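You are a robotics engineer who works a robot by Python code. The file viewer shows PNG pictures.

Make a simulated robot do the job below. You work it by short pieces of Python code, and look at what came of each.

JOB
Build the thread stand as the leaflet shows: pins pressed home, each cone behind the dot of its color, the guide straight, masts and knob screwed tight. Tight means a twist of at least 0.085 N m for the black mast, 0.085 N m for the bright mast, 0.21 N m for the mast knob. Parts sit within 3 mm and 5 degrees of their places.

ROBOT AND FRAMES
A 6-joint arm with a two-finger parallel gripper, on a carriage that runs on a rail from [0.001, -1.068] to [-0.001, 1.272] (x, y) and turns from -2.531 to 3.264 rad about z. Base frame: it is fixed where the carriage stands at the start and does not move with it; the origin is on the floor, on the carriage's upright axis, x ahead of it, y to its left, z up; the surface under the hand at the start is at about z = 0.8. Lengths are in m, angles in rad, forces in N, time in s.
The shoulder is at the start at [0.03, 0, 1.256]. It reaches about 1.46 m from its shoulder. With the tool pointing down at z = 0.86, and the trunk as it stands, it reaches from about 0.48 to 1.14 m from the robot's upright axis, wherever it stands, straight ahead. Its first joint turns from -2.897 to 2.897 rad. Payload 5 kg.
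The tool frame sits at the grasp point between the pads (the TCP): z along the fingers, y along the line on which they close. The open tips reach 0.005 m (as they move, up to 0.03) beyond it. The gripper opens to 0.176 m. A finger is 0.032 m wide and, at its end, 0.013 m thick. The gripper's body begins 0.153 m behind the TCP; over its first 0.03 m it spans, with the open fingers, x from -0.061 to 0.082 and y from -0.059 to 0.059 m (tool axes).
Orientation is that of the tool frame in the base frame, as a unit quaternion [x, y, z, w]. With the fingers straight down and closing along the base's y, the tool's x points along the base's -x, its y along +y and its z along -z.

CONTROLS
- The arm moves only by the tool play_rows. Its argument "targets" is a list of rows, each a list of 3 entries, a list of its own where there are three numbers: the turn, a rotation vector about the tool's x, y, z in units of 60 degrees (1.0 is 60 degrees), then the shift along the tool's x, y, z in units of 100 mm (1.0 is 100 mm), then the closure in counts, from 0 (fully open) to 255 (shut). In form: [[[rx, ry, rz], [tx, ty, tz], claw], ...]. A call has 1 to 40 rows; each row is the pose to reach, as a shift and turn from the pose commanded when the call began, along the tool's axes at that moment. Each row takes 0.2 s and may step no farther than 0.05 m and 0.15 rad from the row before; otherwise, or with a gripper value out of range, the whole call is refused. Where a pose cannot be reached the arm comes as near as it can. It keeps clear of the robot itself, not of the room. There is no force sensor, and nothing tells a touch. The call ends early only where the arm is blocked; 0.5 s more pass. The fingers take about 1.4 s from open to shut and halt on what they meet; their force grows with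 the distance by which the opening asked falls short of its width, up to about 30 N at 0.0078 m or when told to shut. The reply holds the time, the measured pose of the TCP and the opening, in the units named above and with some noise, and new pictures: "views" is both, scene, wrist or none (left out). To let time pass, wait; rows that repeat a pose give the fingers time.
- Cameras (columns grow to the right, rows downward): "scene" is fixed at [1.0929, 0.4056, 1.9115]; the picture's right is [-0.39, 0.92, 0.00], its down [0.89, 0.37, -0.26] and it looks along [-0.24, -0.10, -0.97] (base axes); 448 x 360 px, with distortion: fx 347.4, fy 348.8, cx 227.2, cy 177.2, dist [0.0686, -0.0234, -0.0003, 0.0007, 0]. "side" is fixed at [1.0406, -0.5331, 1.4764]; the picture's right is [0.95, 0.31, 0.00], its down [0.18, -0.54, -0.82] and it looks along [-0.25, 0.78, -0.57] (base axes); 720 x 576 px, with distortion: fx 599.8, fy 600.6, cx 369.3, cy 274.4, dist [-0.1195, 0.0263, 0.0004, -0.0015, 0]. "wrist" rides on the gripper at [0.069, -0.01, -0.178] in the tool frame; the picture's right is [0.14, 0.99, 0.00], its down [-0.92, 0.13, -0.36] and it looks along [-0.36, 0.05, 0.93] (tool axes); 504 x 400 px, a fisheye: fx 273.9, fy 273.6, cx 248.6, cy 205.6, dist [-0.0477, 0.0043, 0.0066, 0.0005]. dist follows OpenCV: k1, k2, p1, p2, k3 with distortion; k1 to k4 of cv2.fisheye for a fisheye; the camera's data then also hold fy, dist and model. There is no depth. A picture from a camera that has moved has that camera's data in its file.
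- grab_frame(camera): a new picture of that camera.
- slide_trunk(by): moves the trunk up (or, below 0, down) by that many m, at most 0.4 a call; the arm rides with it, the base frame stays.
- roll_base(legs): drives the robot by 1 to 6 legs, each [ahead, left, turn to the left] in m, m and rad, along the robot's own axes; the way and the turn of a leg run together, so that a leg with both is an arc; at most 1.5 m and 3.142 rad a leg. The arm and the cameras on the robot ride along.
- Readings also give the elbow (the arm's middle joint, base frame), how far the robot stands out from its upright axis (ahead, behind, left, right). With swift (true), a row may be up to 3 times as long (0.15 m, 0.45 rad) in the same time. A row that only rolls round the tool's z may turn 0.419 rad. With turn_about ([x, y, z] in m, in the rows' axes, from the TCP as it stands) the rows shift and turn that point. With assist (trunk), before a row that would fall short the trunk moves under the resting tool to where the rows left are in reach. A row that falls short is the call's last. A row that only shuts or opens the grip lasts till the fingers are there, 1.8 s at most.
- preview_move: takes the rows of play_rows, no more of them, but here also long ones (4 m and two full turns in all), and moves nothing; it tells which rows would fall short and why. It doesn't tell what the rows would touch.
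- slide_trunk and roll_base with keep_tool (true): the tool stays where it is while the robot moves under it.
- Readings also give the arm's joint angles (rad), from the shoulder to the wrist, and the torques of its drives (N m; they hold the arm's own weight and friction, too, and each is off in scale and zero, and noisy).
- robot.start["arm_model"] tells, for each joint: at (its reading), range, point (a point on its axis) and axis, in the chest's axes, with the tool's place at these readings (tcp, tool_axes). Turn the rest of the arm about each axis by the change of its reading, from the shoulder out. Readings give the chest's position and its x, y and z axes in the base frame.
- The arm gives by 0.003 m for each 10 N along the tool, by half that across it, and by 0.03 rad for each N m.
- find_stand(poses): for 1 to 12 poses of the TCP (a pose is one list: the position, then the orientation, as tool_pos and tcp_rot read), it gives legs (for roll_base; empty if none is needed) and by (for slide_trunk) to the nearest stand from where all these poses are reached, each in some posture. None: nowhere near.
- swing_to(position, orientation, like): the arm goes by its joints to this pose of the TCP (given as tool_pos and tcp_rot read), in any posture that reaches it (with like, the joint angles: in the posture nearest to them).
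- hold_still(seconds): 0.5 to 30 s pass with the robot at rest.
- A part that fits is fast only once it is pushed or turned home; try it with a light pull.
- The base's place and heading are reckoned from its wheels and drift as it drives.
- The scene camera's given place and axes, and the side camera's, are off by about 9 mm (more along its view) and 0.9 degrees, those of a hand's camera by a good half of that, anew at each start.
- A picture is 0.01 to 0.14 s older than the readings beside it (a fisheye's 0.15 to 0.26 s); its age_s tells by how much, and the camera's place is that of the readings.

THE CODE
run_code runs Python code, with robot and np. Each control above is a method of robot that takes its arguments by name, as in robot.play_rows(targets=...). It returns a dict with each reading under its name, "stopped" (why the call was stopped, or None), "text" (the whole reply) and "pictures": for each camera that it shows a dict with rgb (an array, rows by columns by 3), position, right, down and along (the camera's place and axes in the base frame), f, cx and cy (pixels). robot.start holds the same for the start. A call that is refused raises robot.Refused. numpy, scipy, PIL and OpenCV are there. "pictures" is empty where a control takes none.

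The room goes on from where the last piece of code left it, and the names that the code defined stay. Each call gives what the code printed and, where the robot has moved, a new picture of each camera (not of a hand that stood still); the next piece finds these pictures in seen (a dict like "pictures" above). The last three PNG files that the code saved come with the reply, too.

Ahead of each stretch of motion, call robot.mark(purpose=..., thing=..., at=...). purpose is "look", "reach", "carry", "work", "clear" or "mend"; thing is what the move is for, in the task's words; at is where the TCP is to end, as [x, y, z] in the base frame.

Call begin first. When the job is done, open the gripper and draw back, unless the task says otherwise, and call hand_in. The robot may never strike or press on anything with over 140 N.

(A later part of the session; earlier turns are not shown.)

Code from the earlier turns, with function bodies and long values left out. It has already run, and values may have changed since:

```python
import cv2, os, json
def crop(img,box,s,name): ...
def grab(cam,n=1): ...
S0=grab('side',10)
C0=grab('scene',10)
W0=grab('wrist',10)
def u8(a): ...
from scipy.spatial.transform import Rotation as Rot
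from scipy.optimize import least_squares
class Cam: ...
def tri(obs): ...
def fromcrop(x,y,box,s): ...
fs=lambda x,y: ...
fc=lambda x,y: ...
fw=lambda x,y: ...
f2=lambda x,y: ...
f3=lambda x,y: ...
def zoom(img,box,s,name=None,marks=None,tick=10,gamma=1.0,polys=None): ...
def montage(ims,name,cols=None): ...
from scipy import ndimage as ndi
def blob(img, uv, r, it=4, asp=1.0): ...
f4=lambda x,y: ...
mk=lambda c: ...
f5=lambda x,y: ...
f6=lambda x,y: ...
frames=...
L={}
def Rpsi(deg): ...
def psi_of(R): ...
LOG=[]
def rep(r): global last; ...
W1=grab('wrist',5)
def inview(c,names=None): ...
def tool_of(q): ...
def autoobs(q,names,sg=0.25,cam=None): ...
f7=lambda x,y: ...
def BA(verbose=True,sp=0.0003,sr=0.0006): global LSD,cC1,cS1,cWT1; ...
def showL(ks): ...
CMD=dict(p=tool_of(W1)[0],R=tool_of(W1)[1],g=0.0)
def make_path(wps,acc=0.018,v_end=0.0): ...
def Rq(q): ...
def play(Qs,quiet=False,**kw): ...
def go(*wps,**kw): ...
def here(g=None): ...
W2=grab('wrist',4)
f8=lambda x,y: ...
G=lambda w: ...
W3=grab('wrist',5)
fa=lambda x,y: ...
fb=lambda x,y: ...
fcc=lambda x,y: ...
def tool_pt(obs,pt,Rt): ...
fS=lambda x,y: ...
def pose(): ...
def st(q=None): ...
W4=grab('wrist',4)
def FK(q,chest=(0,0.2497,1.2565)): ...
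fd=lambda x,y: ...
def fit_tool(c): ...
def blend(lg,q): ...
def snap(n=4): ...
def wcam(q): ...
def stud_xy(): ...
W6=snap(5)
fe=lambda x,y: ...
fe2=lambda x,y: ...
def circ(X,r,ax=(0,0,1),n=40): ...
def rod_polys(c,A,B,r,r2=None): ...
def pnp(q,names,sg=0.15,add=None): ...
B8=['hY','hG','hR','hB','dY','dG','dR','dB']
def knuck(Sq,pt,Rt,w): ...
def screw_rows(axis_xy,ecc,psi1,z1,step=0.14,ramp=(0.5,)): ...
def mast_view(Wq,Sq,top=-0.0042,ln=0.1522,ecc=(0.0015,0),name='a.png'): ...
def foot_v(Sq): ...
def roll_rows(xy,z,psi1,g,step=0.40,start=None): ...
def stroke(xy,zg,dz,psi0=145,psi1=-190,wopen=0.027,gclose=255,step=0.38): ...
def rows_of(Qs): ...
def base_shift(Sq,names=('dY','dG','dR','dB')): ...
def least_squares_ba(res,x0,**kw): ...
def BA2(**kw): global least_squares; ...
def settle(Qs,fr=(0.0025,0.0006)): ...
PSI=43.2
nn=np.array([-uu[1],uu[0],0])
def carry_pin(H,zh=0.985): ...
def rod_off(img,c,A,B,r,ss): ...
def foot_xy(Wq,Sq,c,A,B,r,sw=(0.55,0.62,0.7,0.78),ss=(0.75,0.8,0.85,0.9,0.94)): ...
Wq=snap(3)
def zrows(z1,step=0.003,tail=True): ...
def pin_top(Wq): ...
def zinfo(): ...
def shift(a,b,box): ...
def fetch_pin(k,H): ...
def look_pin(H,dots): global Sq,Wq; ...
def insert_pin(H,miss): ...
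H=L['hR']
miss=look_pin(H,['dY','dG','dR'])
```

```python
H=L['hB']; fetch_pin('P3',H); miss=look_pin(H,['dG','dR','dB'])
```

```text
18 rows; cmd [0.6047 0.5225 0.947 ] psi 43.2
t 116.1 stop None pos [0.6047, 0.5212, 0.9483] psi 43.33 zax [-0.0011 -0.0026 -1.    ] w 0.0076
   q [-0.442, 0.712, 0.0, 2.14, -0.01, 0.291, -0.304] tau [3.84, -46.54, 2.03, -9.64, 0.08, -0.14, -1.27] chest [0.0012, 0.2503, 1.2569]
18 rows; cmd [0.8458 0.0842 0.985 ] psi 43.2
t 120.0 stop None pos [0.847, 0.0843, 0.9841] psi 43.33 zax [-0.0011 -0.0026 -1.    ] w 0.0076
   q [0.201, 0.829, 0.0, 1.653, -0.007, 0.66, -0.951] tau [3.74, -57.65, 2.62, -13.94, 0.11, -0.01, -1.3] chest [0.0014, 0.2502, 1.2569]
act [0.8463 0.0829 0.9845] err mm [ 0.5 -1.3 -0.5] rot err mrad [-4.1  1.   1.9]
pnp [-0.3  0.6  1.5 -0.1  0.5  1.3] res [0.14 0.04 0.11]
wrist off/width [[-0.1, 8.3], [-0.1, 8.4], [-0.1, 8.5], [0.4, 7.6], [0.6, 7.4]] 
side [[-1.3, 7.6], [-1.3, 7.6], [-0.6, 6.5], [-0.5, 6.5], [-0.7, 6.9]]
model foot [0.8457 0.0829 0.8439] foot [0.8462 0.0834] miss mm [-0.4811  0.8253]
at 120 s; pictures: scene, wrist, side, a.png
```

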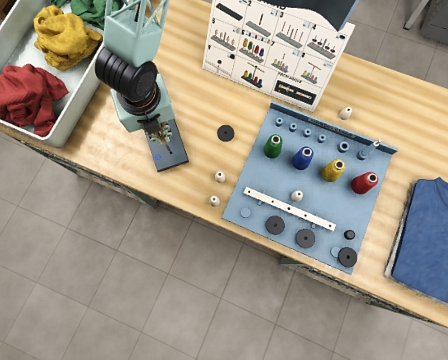

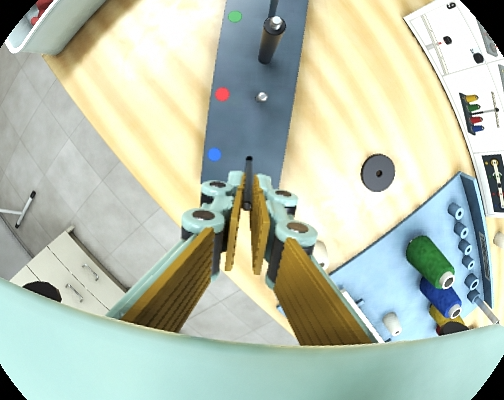

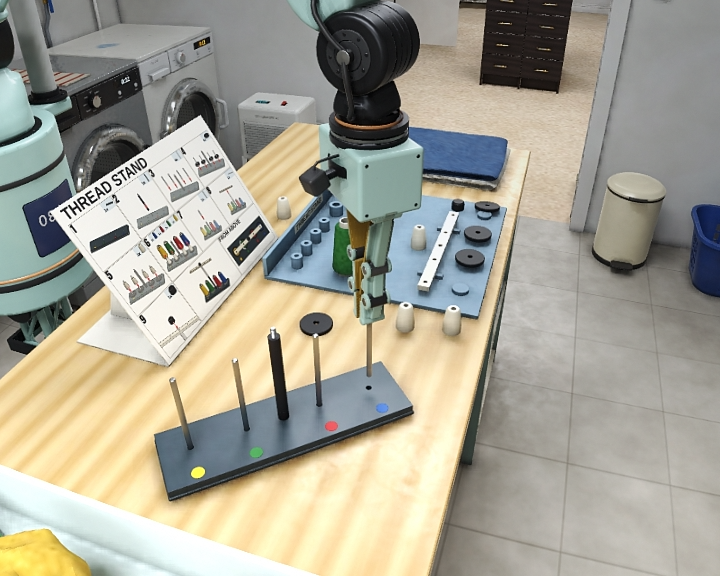

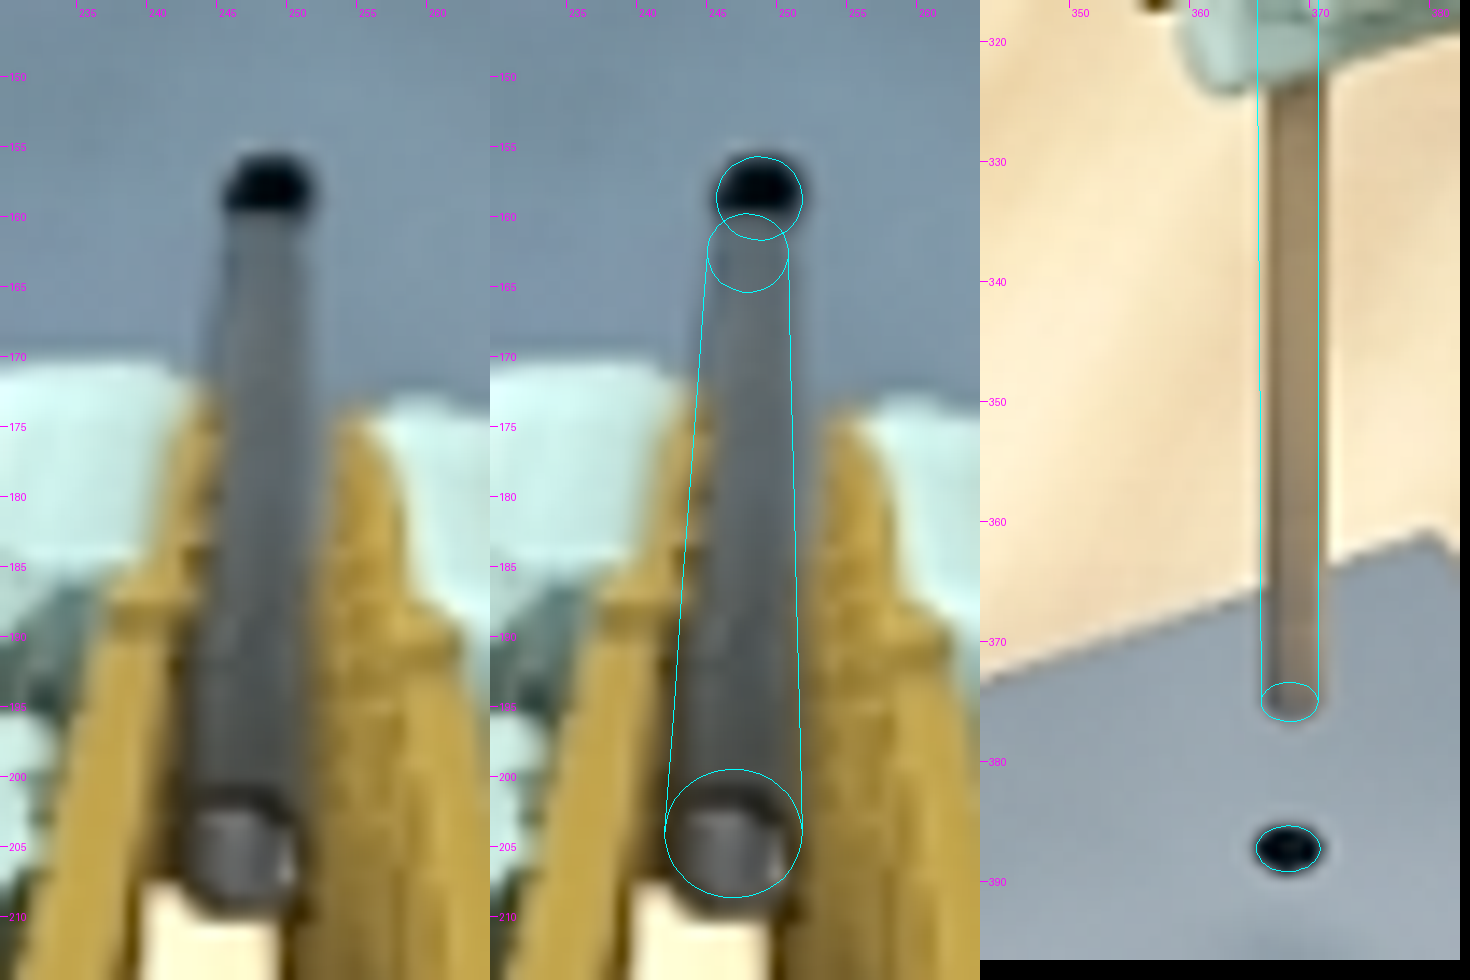

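```python
WpB=Wq; cpB=pnp(Wq,['dG','dR','dB'])
insert_pin(H,miss+[-0.0003,-0.0001])
zoom(WpB['avg'],(345,140,415,210),12,'a.png',None,10)
zoom(S0['avg'],(440,190,510,270),14,'b.png',None,10,0.7)
zoom(S0['avg'],(290,300,345,345),16,'c.png',None,10,0.7)
```

```text
pnp [-0.3  0.6  1.5 -0.1  0.5  1.3] res [0.14 0.04 0.11]
5 rows; cmd [0.8451 0.0848 0.953 ] psi 43.2
t 121.3 stop None pos [0.8459, 0.0844, 0.9552] psi 43.33 zax [-0.0011 -0.0026 -1.    ] w 0.0076
   q [0.199, 0.864, 0.0, 1.658, -0.009, 0.62, -0.948] tau [4.11, -56.28, 2.34, -12.2, 0.23, -0.17, -1.27] chest [0.0012, 0.2503, 1.2569]
   FK [0.8461 0.0834 0.9542] z err FK 1.2 read 2.2
6 rows; cmd [0.843  0.0852 0.935 ] psi 43.2
t 123.0 stop None pos [0.8455, 0.086, 0.9442] psi 43.43 zax [ 0.0059 -0.0041 -1.    ] w 0.0076
   q [0.201, 0.874, 0.0, 1.665, -0.005, 0.599, -0.951] tau [5.04, -42.74, 2.41, -9.4, 0.23, -0.11, -1.36] chest [-0.0007, 0.2509, 1.2556]
   FK [0.845  0.0827 0.9438] z err FK 8.8 read 9.2
3 rows; cmd [0.8451 0.0848 0.949 ] psi 43.2
t 124.0 stop None pos [0.8455, 0.0841, 0.9459] psi 43.43 zax [-0.0048 -0.0041 -1.    ] w 0.0076
   q [0.199, 0.873, 0.0, 1.658, -0.007, 0.613, -0.949] tau [4.06, -65.08, 2.65, -16.13, -0.06, -0.11, -1.09] chest [0.0004, 0.2503, 1.2557]
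   FK [0.8457 0.0838 0.9467] z err FK -2.3 read -3.1
[[0.0, 0.01], [-0.02, -0.01], [-0.02, 0.01], [0.0, -0.03]]
at 124 s; pictures: scene, wrist, side, a.png, b.png, c.png
```

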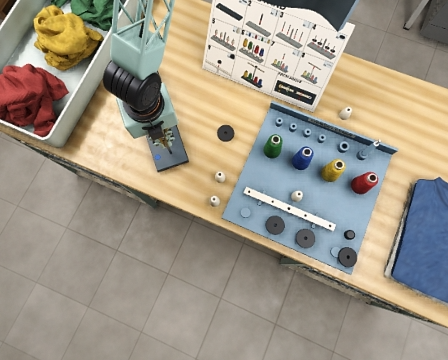

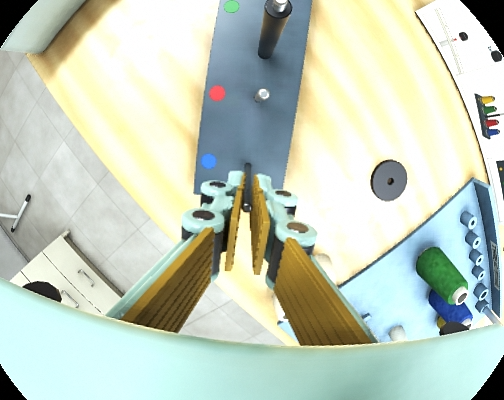

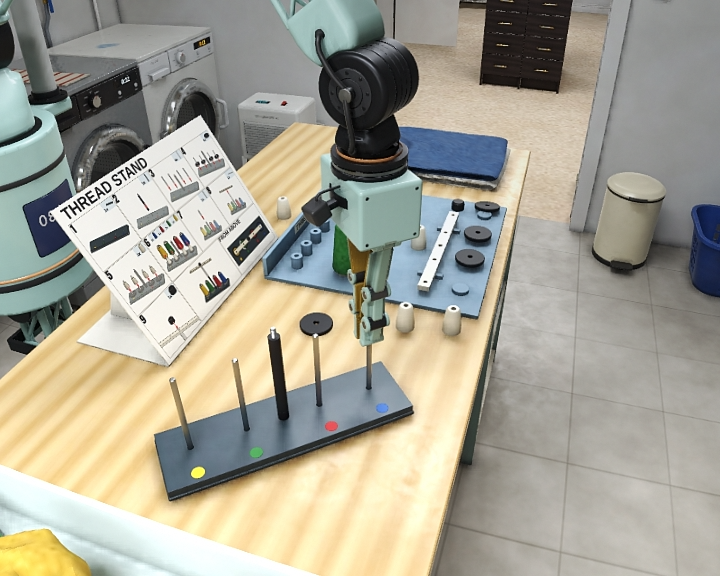

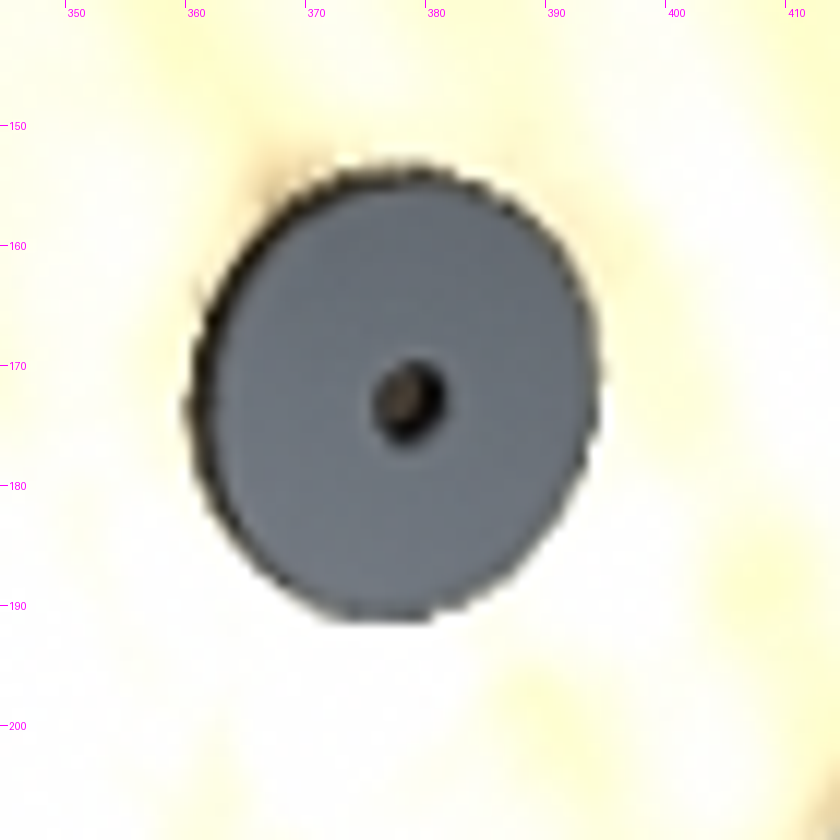

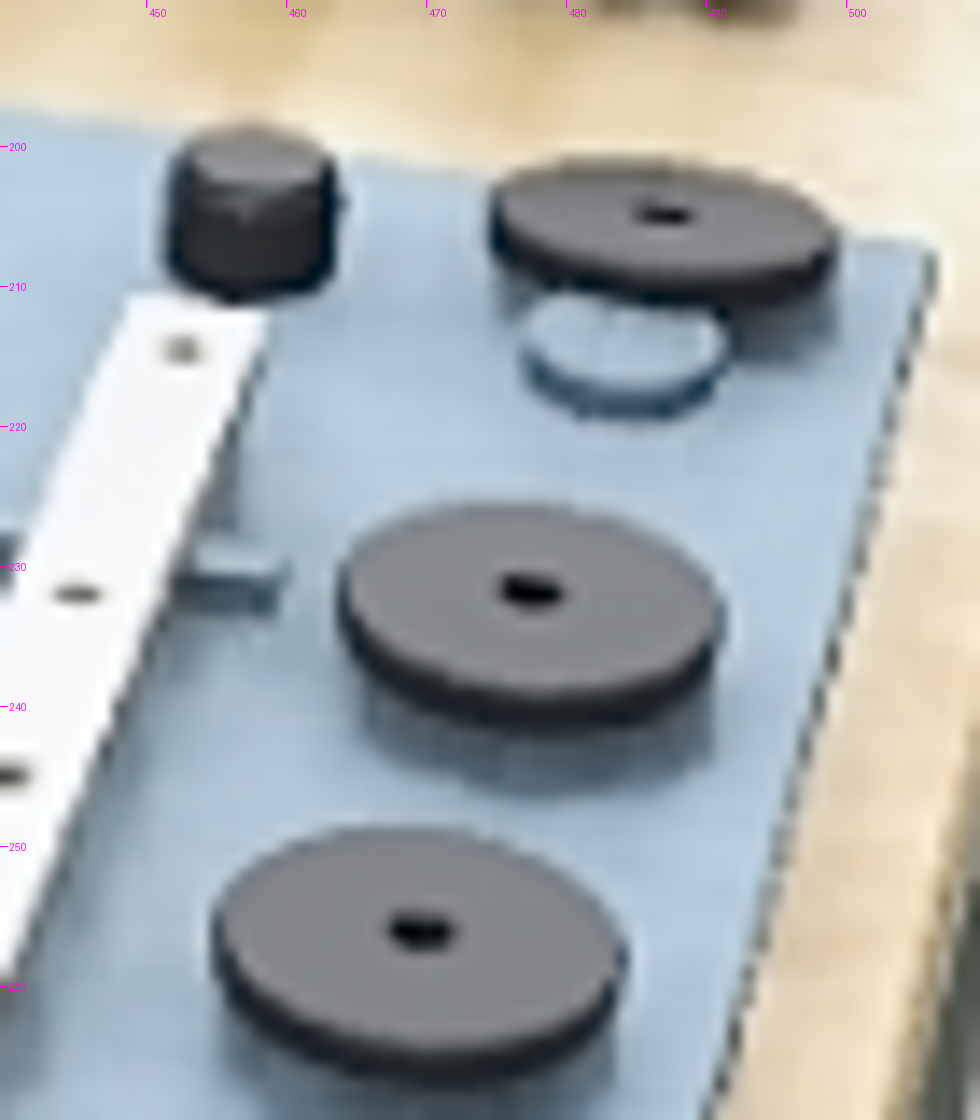

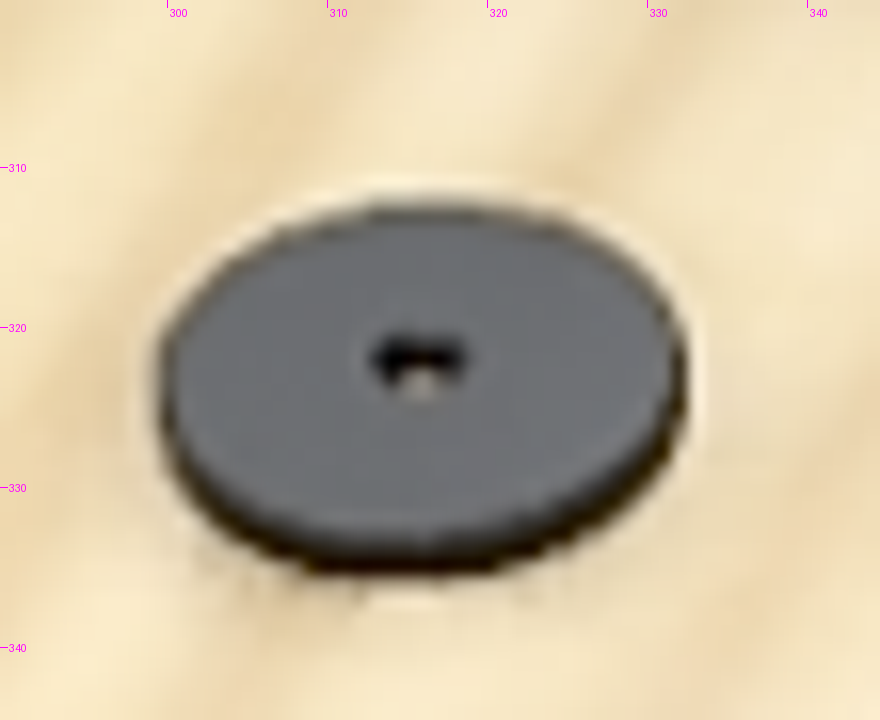

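```python
def rev_pts(X,prof,tilt=(0,0)):
    R=Rot.from_rotvec([tilt[0],tilt[1],0]).as_matrix(); t=np.linspace(0,2*np.pi,120,endpoint=False)
    return X+np.concatenate([np.c_[r*np.cos(t),r*np.sin(t),np.full_like(t,z)] for r,z in prof])@R.T
def edge_along(img,p,n,w):
    t=np.arange(-w,w+0.01,0.1); pr=0; tg=np.array([-n[1],n[0]])
    for s in(-1,0,1):
        uv=p+t[:,None]*n+s*tg*0.7; pr=pr+np.stack([ndi.map_coordinates(img[...,k],[uv[:,1],uv[:,0]],order=1,mode='nearest') for k in range(3)],1)/3
    g=np.linalg.norm(np.gradient(ndi.gaussian_filter1d(pr,4,axis=0,mode='nearest'),axis=0),axis=1)*10; i=np.argmax(g*np.exp(-(t/(1.5*w))**2)); ww=np.clip(g-0.6*g[i],0,None)*(np.abs(t-t[i])<1.2)
    return p+n*(t*ww).sum()/max(ww.sum(),1e-9),g[i]
def fit_rev(views,model,x0,sig,w=(3,2,1.5),ming=12,nd=36):
    x=np.array(x0,float); x0=x.copy(); an=np.linspace(0,2*np.pi,nd,endpoint=False); N=np.c_[np.cos(an),np.sin(an)]
    for wi in w:
        E=[]
        for v in views:
            uv=v[0].proj(model(x)); sp=uv[np.argmax(uv@N.T,0)]; e=[edge_along(v[1],p,n,wi) for p,n in zip(sp,N)]
            ok=np.array([g>ming for _,g in e])
            if len(v)>2: ok&=v[2](np.degrees(an))
            E.append((np.array([p for p,_ in e]),ok))
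        def res(x):
            X=model(x); return np.concatenate([((v[0].proj(X)@N.T).max(0)-(p*N).sum(1))[ok]/0.3 for v,(p,ok) in zip(views,E)]+[(x-x0)/sig])
        s=least_squares(res,x,x_scale=0.001,loss='cauchy'); x=s.x
    return x,np.median(np.abs(s.fun))*0.3
def hull(c,X):
    uv=c.proj(X).astype(np.float32); h=cv2.convexHull(uv)[:,0]; return np.vstack([h,h[:1]])
def show_rev(views,X,name,s=8,m=12):
    ims=[]
    for v in views:
        h=hull(v[0],X); a=h.min(0)-m;b=h.max(0)+m; k=min(s,420/max(b-a)); ims.append(zoom(v[1],(a[0],a[1],b[0],b[1]),k,None,None,0,0.8,[h]))
    if name: montage(ims,name,min(4,len(ims)))
    return ims
VS=(cS1,S0['avg']);VC=(cC1,C0['avg'])
VW={k:(frames[k]['fit'],q['avg']) for k,q in dict(f0=W0,f1=W1,f2=W2,f3=W3,f4=W4,f6=W6).items()}; VW['pB']=(cpB,WpB['avg'])
disc=lambda x:rev_pts(x[:3],[(x[3],0),(x[3],-x[4])],x[5:7])
DS={};ims=[]
for k,vs,ts in (('D0',[VS,VC,VW['f1'],VW['f2'],VW['f6'],VW['pB']],1e-4),('D1',[VS,VC,VW['f2']],1e-4),('D2',[VS,VC],1e-4),('D3',[VS,VC,VW['f3'],VW['f4']],0.3)):
    x,e=fit_rev(vs,disc,np.r_[L[k],0.026,0.006,-0.2*(k=='D3'),0],np.r_[[0.002]*3,0.003,0.002,ts,ts]); DS[k]=x; print(k,L[k],x,e); ims+=show_rev(vs,disc(x),None)
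montage(ims,'a.png',4)
```

```text
D0 [0.7056 0.2199 0.8042] [ 0.7055  0.2198  0.8038  0.0292  0.006   0.     -0.    ] 0.09375150106870933
D1 [0.9298 0.4875 0.821 ] [0.9298 0.4866 0.8208 0.0295 0.0059 0.     0.    ] 0.09461638004484031
D2 [0.9293 0.5873 0.821 ] [ 0.93    0.5866  0.8204  0.0302  0.     -0.      0.    ] 0.13701611636088273
D3 [0.9304 0.723  0.818 ] [ 0.9307  0.7233  0.8178  0.0291  0.0071 -0.171  -0.0183] 0.09123696999984077
at 124 s; pictures: a.png
```

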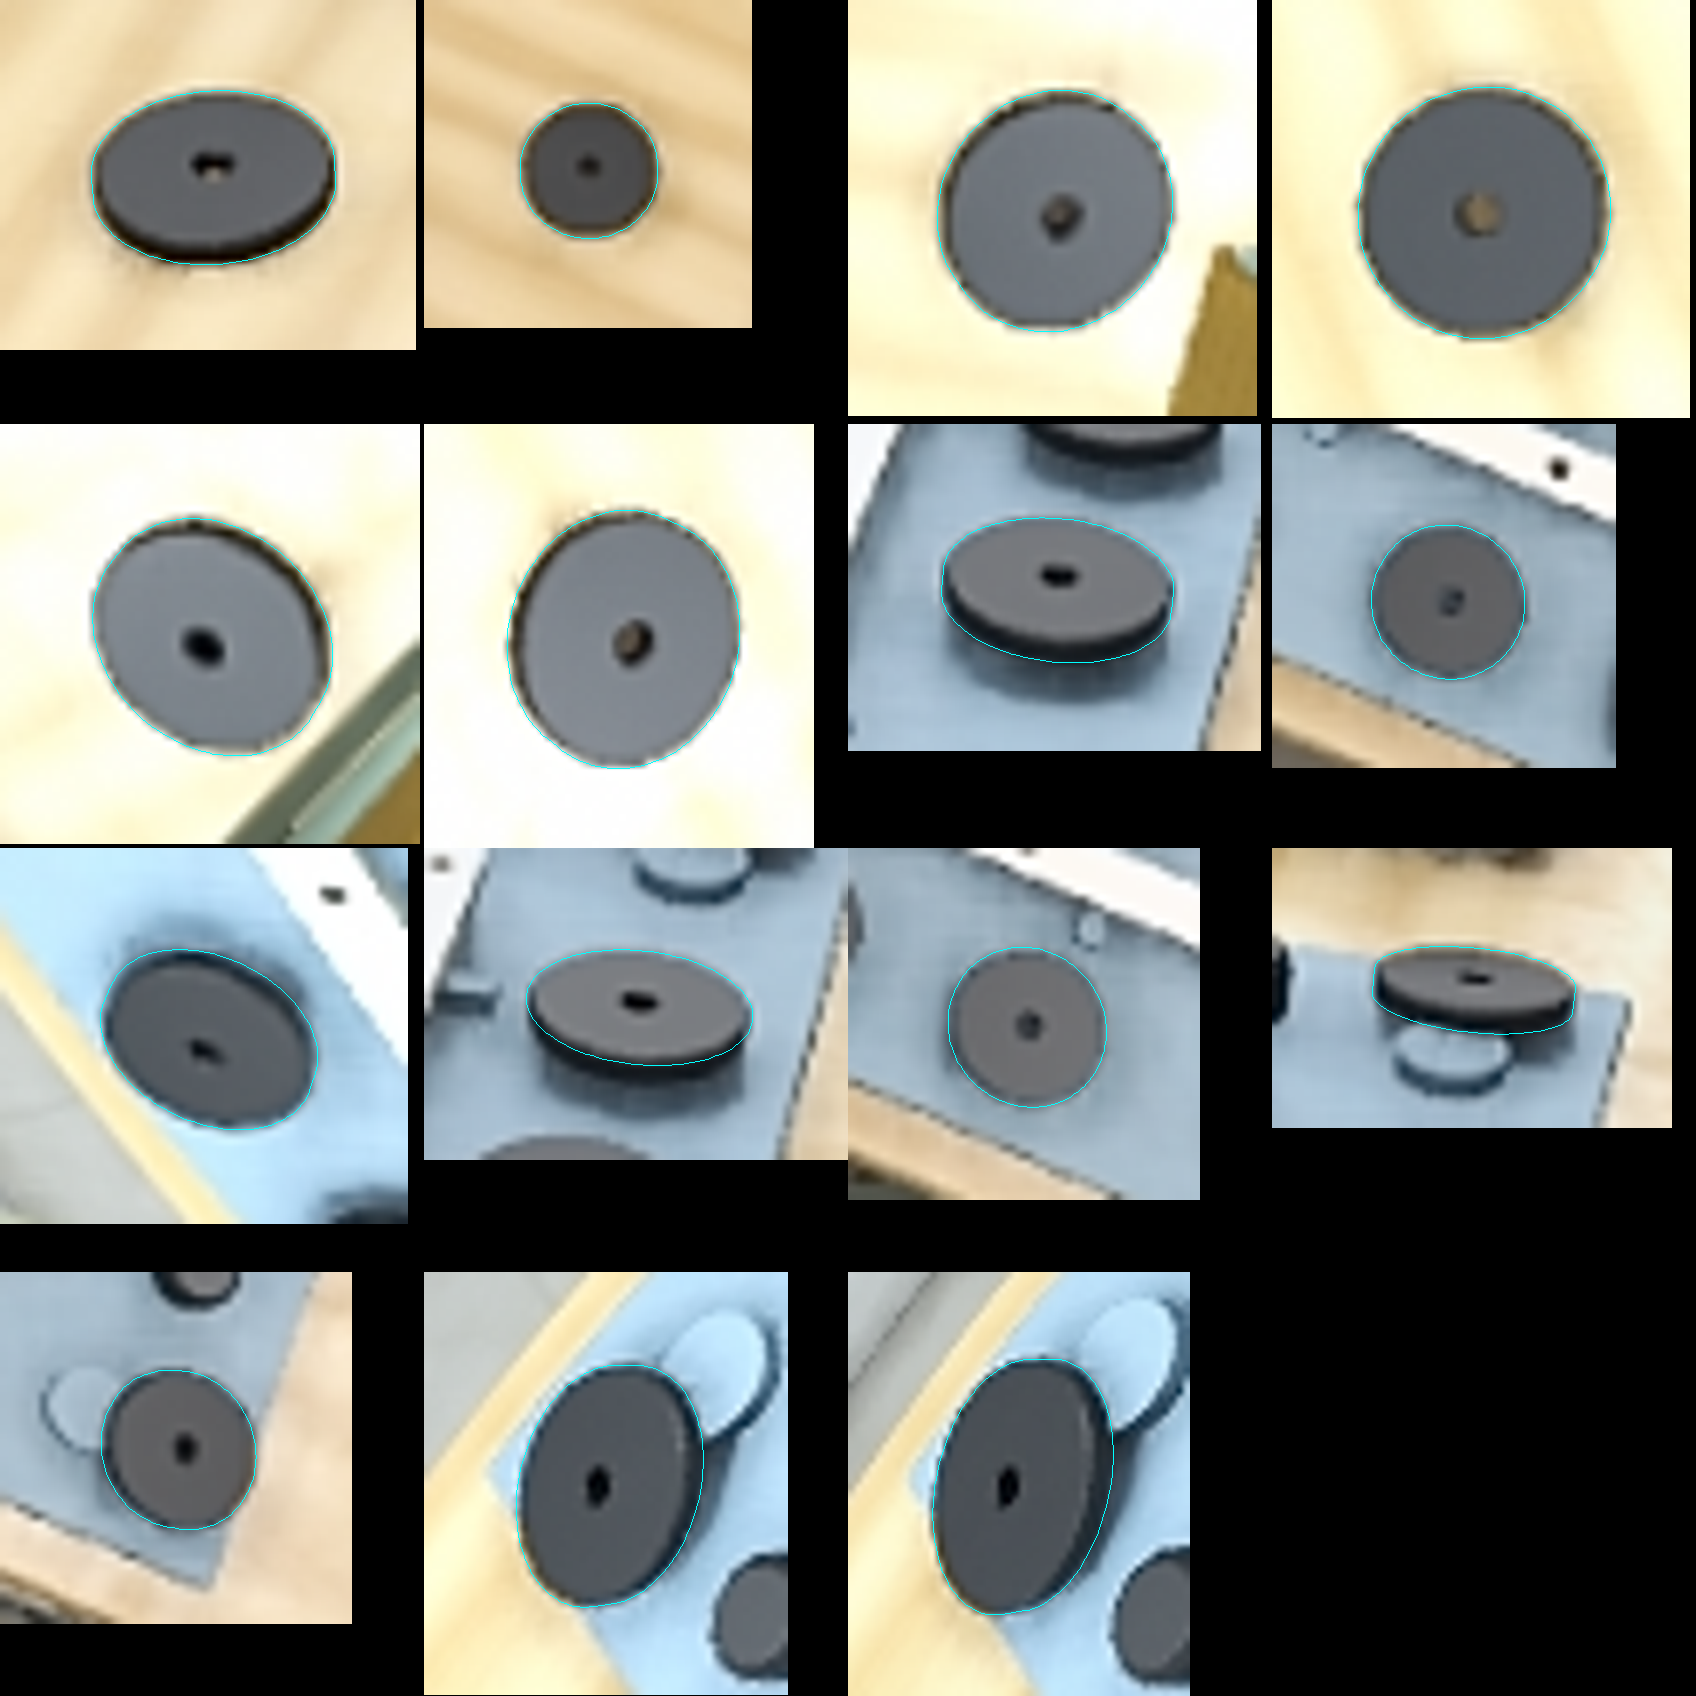

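```python
x,y=CMD['p'][:2]
robot.mark(purpose='clear',thing='pin',at=[x,y,1.0])
a=here(); a[2]=0.9465; b=a.copy(); b[6]=G(0.022); play([a,b],quiet=True)
D=DS['D0']; robot.mark(purpose='reach',thing='disc',at=[D[0],D[1],0.827])
Qs=make_path([dict(p=[x,y,1.0],r=0.012),dict(p=[x-0.05,y+0.053,0.995],g=G(0.045),r=0.03),dict(p=[D[0],D[1],0.92],g=G(0.076),r=0.04),dict(p=[D[0],D[1],0.845],v=0.035,r=0.002),dict(p=[D[0],D[1],0.8272],v=0.008)])
print(Qs[:,:3].round(3).tolist())
r=play(Qs); zinfo(); Wq=snap(2); Sq=grab('side',2)
zoom(Wq['avg'],(160,110,340,280),6,'a.png',None,10,0.8,[hull(wcam(Wq),disc(D))])
zoom(Sq['avg'],(270,270,360,360),10,'b.png',None,10,0.8)
```

```text
[[0.845, 0.085, 0.963], [0.843, 0.087, 0.997], [0.811, 0.121, 0.996], [0.779, 0.152, 0.982], [0.75, 0.179, 0.957], [0.721, 0.205, 0.931], [0.706, 0.219, 0.892], [0.706, 0.22, 0.859], [0.706, 0.22, 0.843], [0.706, 0.22, 0.835], [0.706, 0.22, 0.827]]
11 rows; cmd [0.7055 0.2198 0.8272] psi 43.2
t 127.4 stop None pos [0.7052, 0.2191, 0.8284] psi 43.18 zax [ 0.  0. -1.] w 0.0764
   q [0.047, 0.918, 0.0, 2.033, -0.003, 0.19, -0.798] tau [4.08, -50.72, 2.17, -7.39, 0.08, 0.3, -1.22] chest [-0.0001, 0.2501, 1.2577]
   FK [0.7061 0.2177 0.8289] z err FK 1.7 read 1.2
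act [0.7055 0.2184 0.8288] err mm [-0.  -1.4  1.6] rot err mrad [-0.7 -0.6  0.3]
at 127 s; pictures: scene, wrist, side, a.png, b.png
```

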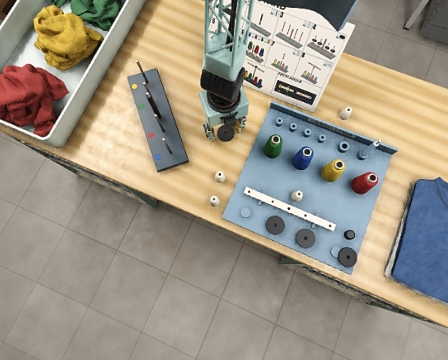

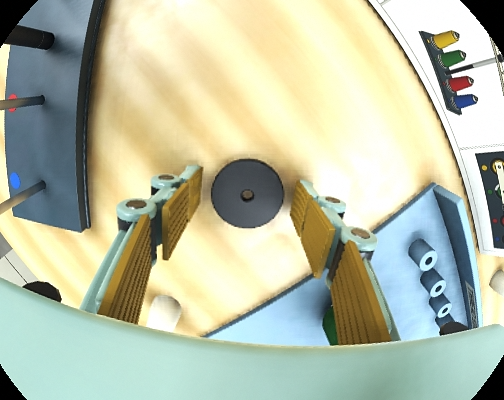

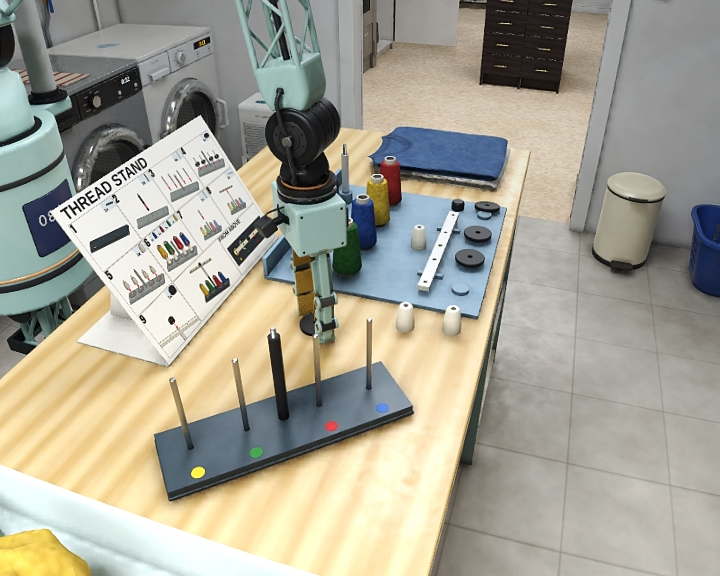

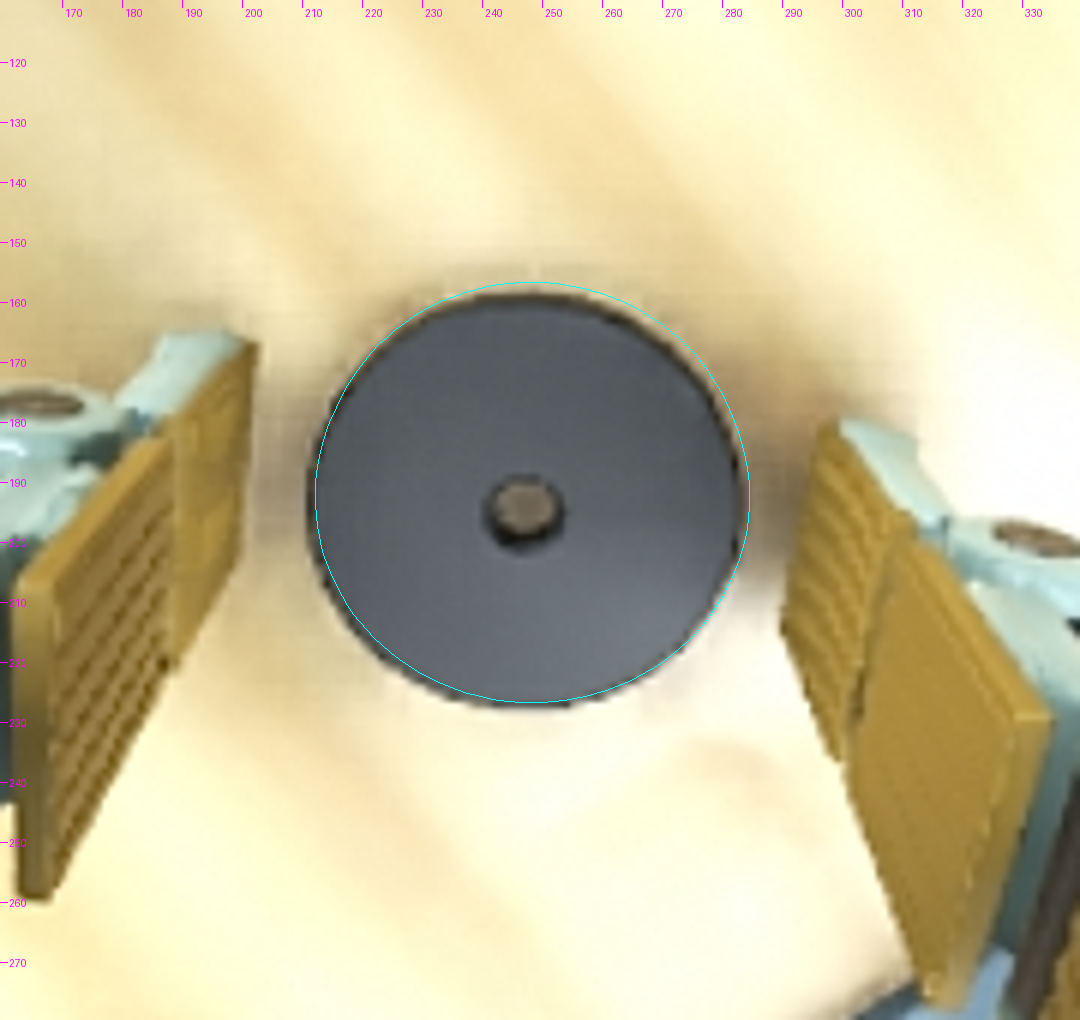

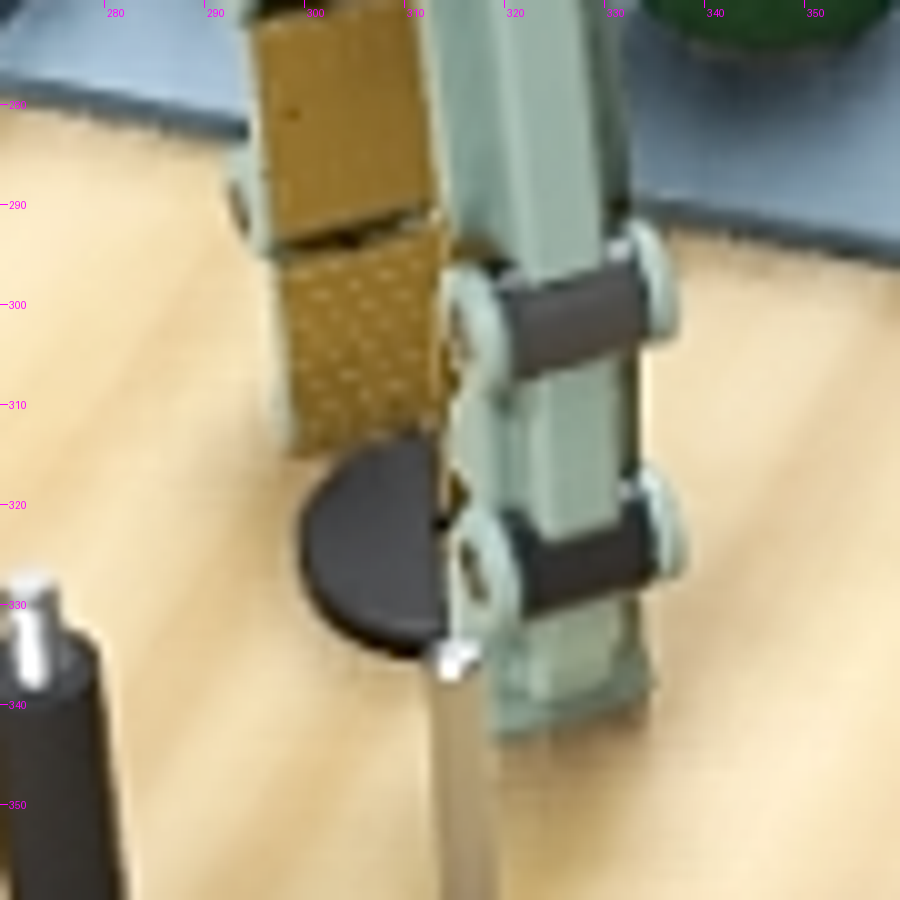

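```python
print('tip',tri([(wcam(Wq),np.array([295.8,180.3])),(cS1,np.array([298.7,315.2]))]), 'side only', cS1.onz(np.array([298.7,315.2]),0.80), Wq['T'][0]+Wq['T'][1]@[0.016,0.0382,0.0287])
Cq=grab('scene',2); ims=[]
for k in ('hY','hG','hR','hB'):
    A=L[k];B=L[k]+[0,0,0.129]; u,v=cS1.proj(B); ims.append(zoom(Sq['avg'],(u-12,v-10,u+22,v+80),9,None,None,0,0.8,rod_polys(cS1,A,B,0.0035)))
montage(ims,'a.png')
zoom(Cq['avg'],(125,50,195,175),9,'b.png',None,0,0.8,sum([rod_polys(cC1,L[k],L[k]+[0,0,0.129],0.0035) for k in ('hY','hG','hR','hB')],[]))
zoom(WpB['avg'],(230,0,300,120),9,'c.png',None,0,0.8,sum([rod_polys(cpB,L[k],L[k]+[0,0,0.129],0.0035) for k in ('hG','hR')],[])+rod_polys(cpB,stud_xy(),stud_xy()+[0,0,0.152],0.008))
```

```text
tip (array([0.6677, 0.2349, 0.7997]), [array([ 0.43, -1.64]), array([ 0.72, -0.29])]) side only [0.667  0.2334 0.8   ] [0.6677 0.2353 0.8001]
at 127 s; pictures: a.png, b.png, c.png
```

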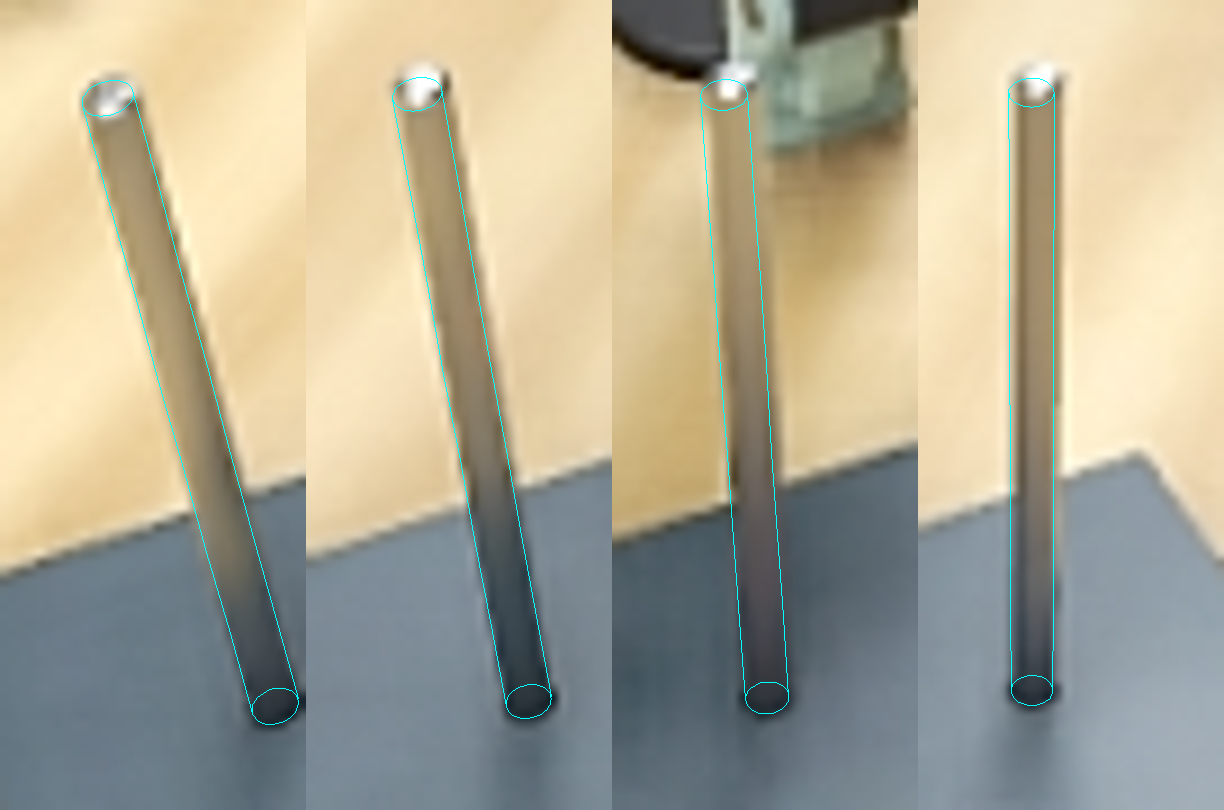

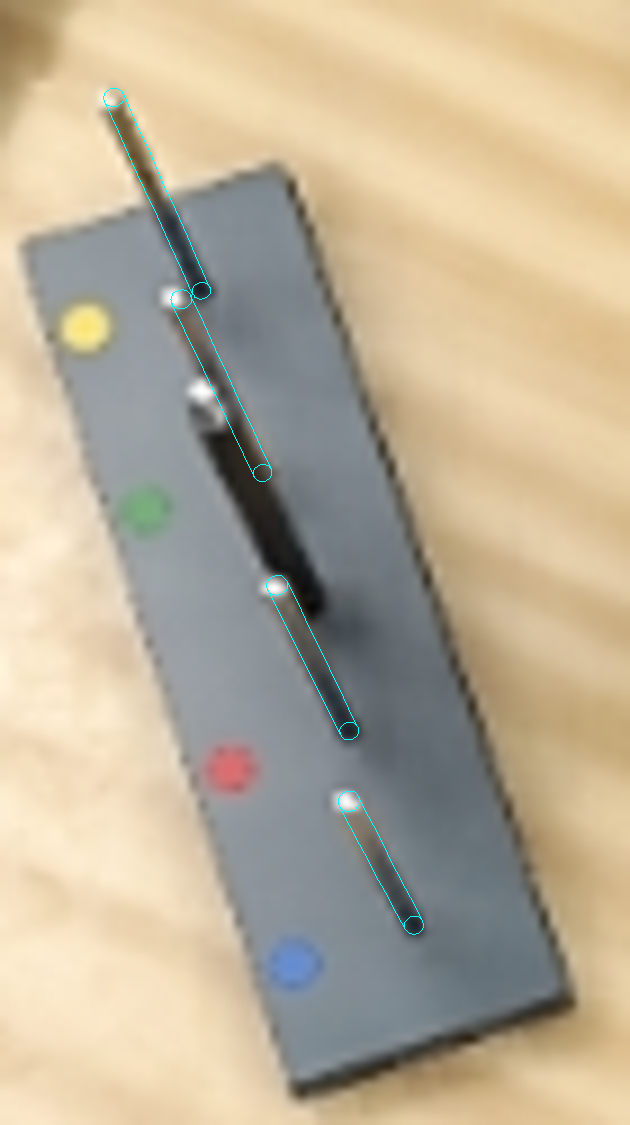

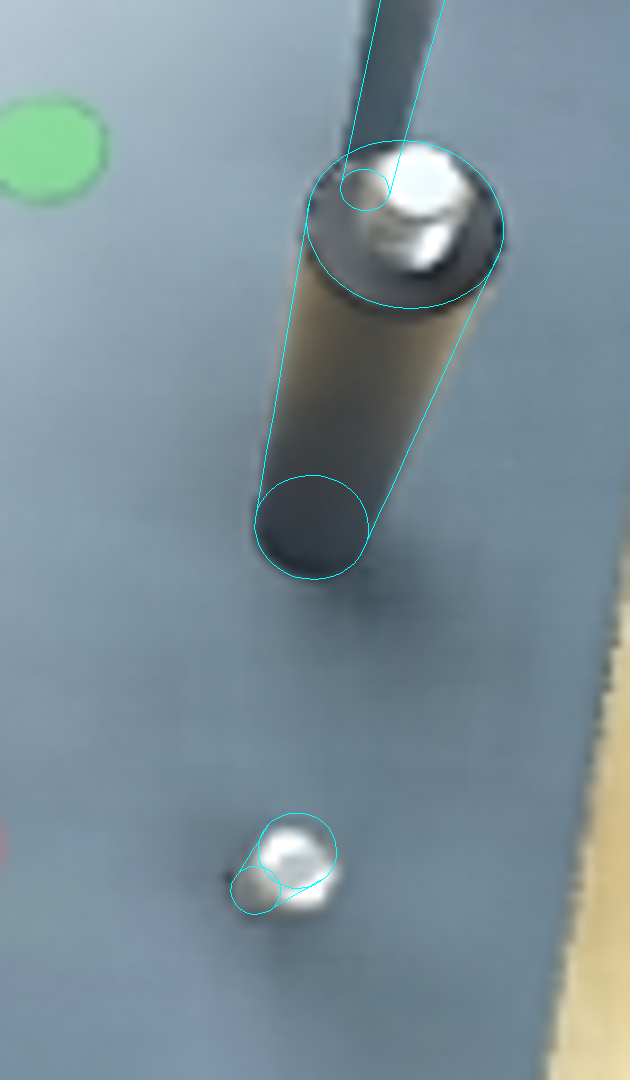

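```python
PT={}
for k,ds,dc in (('hY',(2,-2),(-2,1)),('hG',(5,-9),(-6,-1)),('hR',(9,-9),(-3,2)),('hB',(5,-9),(-3,0))):
    B=L[k]+[0,0,0.129]; ob=[(cS1,cS1.proj(B)+np.array(ds)/9),(cC1,cC1.proj(B)+np.array(dc)/9)]
    if k=='hR': ob.append((cpB,fromcrop(298,868,(230,0),9)))
    X,e=tri(ob); PT[k]=X; print(k,X,(X-B)*1000,e)
a=here(); a[2]=0.8255; a[1]+=0.0008; b=a.copy(); b[6]=255
r=play([a,b]); zinfo()
def carry_to(H,zh,ztr=1.03,zup=None,mid=None,**kw):
    x,y,z=CMD['p']; w=[dict(p=[x,y,z+0.012],v=0.012,r=0.002),dict(p=[x,y,zup or ztr],r=0.06)]
    if mid is not None: w.append(dict(p=[mid[0],mid[1],ztr],r=0.06))
    w+=[dict(p=[H[0],H[1],ztr],r=min(0.025,ztr-zh-0.008),psi=PSI,tilt=[0,0]),dict(p=[H[0],H[1],zh],v=0.02)]
    return settle(make_path(w))
if 0.055<r['gripper_width']<0.063:
    H=PT['hY']; robot.mark(purpose='carry',thing='disc',at=[H[0],H[1],0.99])
    Qs=carry_to(H,0.99,1.02,zup=0.96,mid=(H+0.09*nn)); print(Qs[:,:3].round(3).tolist())
    r=play(Qs); Wq=snap(3); Sq=grab('side',2)
    zoom(Wq['avg'],(160,110,340,280),6,'a.png',inview(wcam(Wq),B8),10,0.8)
    u,v=cS1.proj(H); zoom(Sq['avg'],(u-45,v-50,u+45,v+40),10,'b.png',None,10,0.8)
```

```text
hY [ 0.6493 -0.1009  0.9472] [ 0.7611 -0.1673  0.6829] [array([0.12, 0.06]), array([ 0.  , -0.05])]
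hG [ 0.7086 -0.0467  0.9493] [ 1.6065 -0.7049  2.8064] [array([0.01, 0.  ]), array([ 0., -0.])]
hR [0.7885 0.0301 0.9482] [1.3426 0.6575 1.7833] [array([ 0.04, -0.12]), array([ 0.21, -0.01]), array([-0.77, -0.41])]
hB [0.8467 0.084  0.9486] [ 0.9067 -0.1936  2.1288] [array([0.03, 0.01]), array([ 0.  , -0.01])]
2 rows; cmd [0.7055 0.2206 0.8255] psi 43.2
t 129.4 stop None pos [0.7063, 0.2203, 0.8287] psi 43.28 zax [ 0.0019  0.0007 -1.    ] w 0.0567
   q [0.047, 0.916, 0.0, 2.033, 0.002, 0.19, -0.803] tau [4.53, -45.96, 2.23, -6.7, 0.19, 0.35, -1.39] chest [-0.0003, 0.2503, 1.2576]
   FK [0.7069 0.218  0.8302] z err FK 4.7 read 3.2
[[0.706, 0.221, 0.837], [0.706, 0.221, 0.858], [0.706, 0.221, 0.895], [0.702, 0.213, 0.939], [0.688, 0.182, 0.968], [0.67, 0.143, 0.978], [0.651, 0.103, 0.988], [0.633, 0.063, 0.997], [0.615, 0.023, 1.006], [0.602, -0.019, 1.015], [0.613, -0.061, 1.02], [0.64, -0.091, 1.019], [0.649, -0.101, 1.002], [0.649, -0.101, 0.992], [0.649, -0.101, 0.991], [0.649, -0.101, 0.99]]
16 rows; cmd [ 0.6493 -0.1009  0.99  ] psi 43.2
t 132.9 stop None pos [0.6508, -0.1015, 0.9902] psi 43.28 zax [ 0.  0. -1.] w 0.0567
   q [0.517, 0.709, 0.0, 1.957, 0.0, 0.475, -1.271] tau [4.21, -49.87, 2.25, -12.05, 0.16, 0.02, -1.34] chest [0.0002, 0.2501, 1.2576]
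act [ 0.6498 -0.102   0.99  ] err mm [ 0.5 -1.1  0. ] rot err mrad [-0.8 -0.4  1.3]
at 133 s; pictures: scene, wrist, side, a.png, b.png
```

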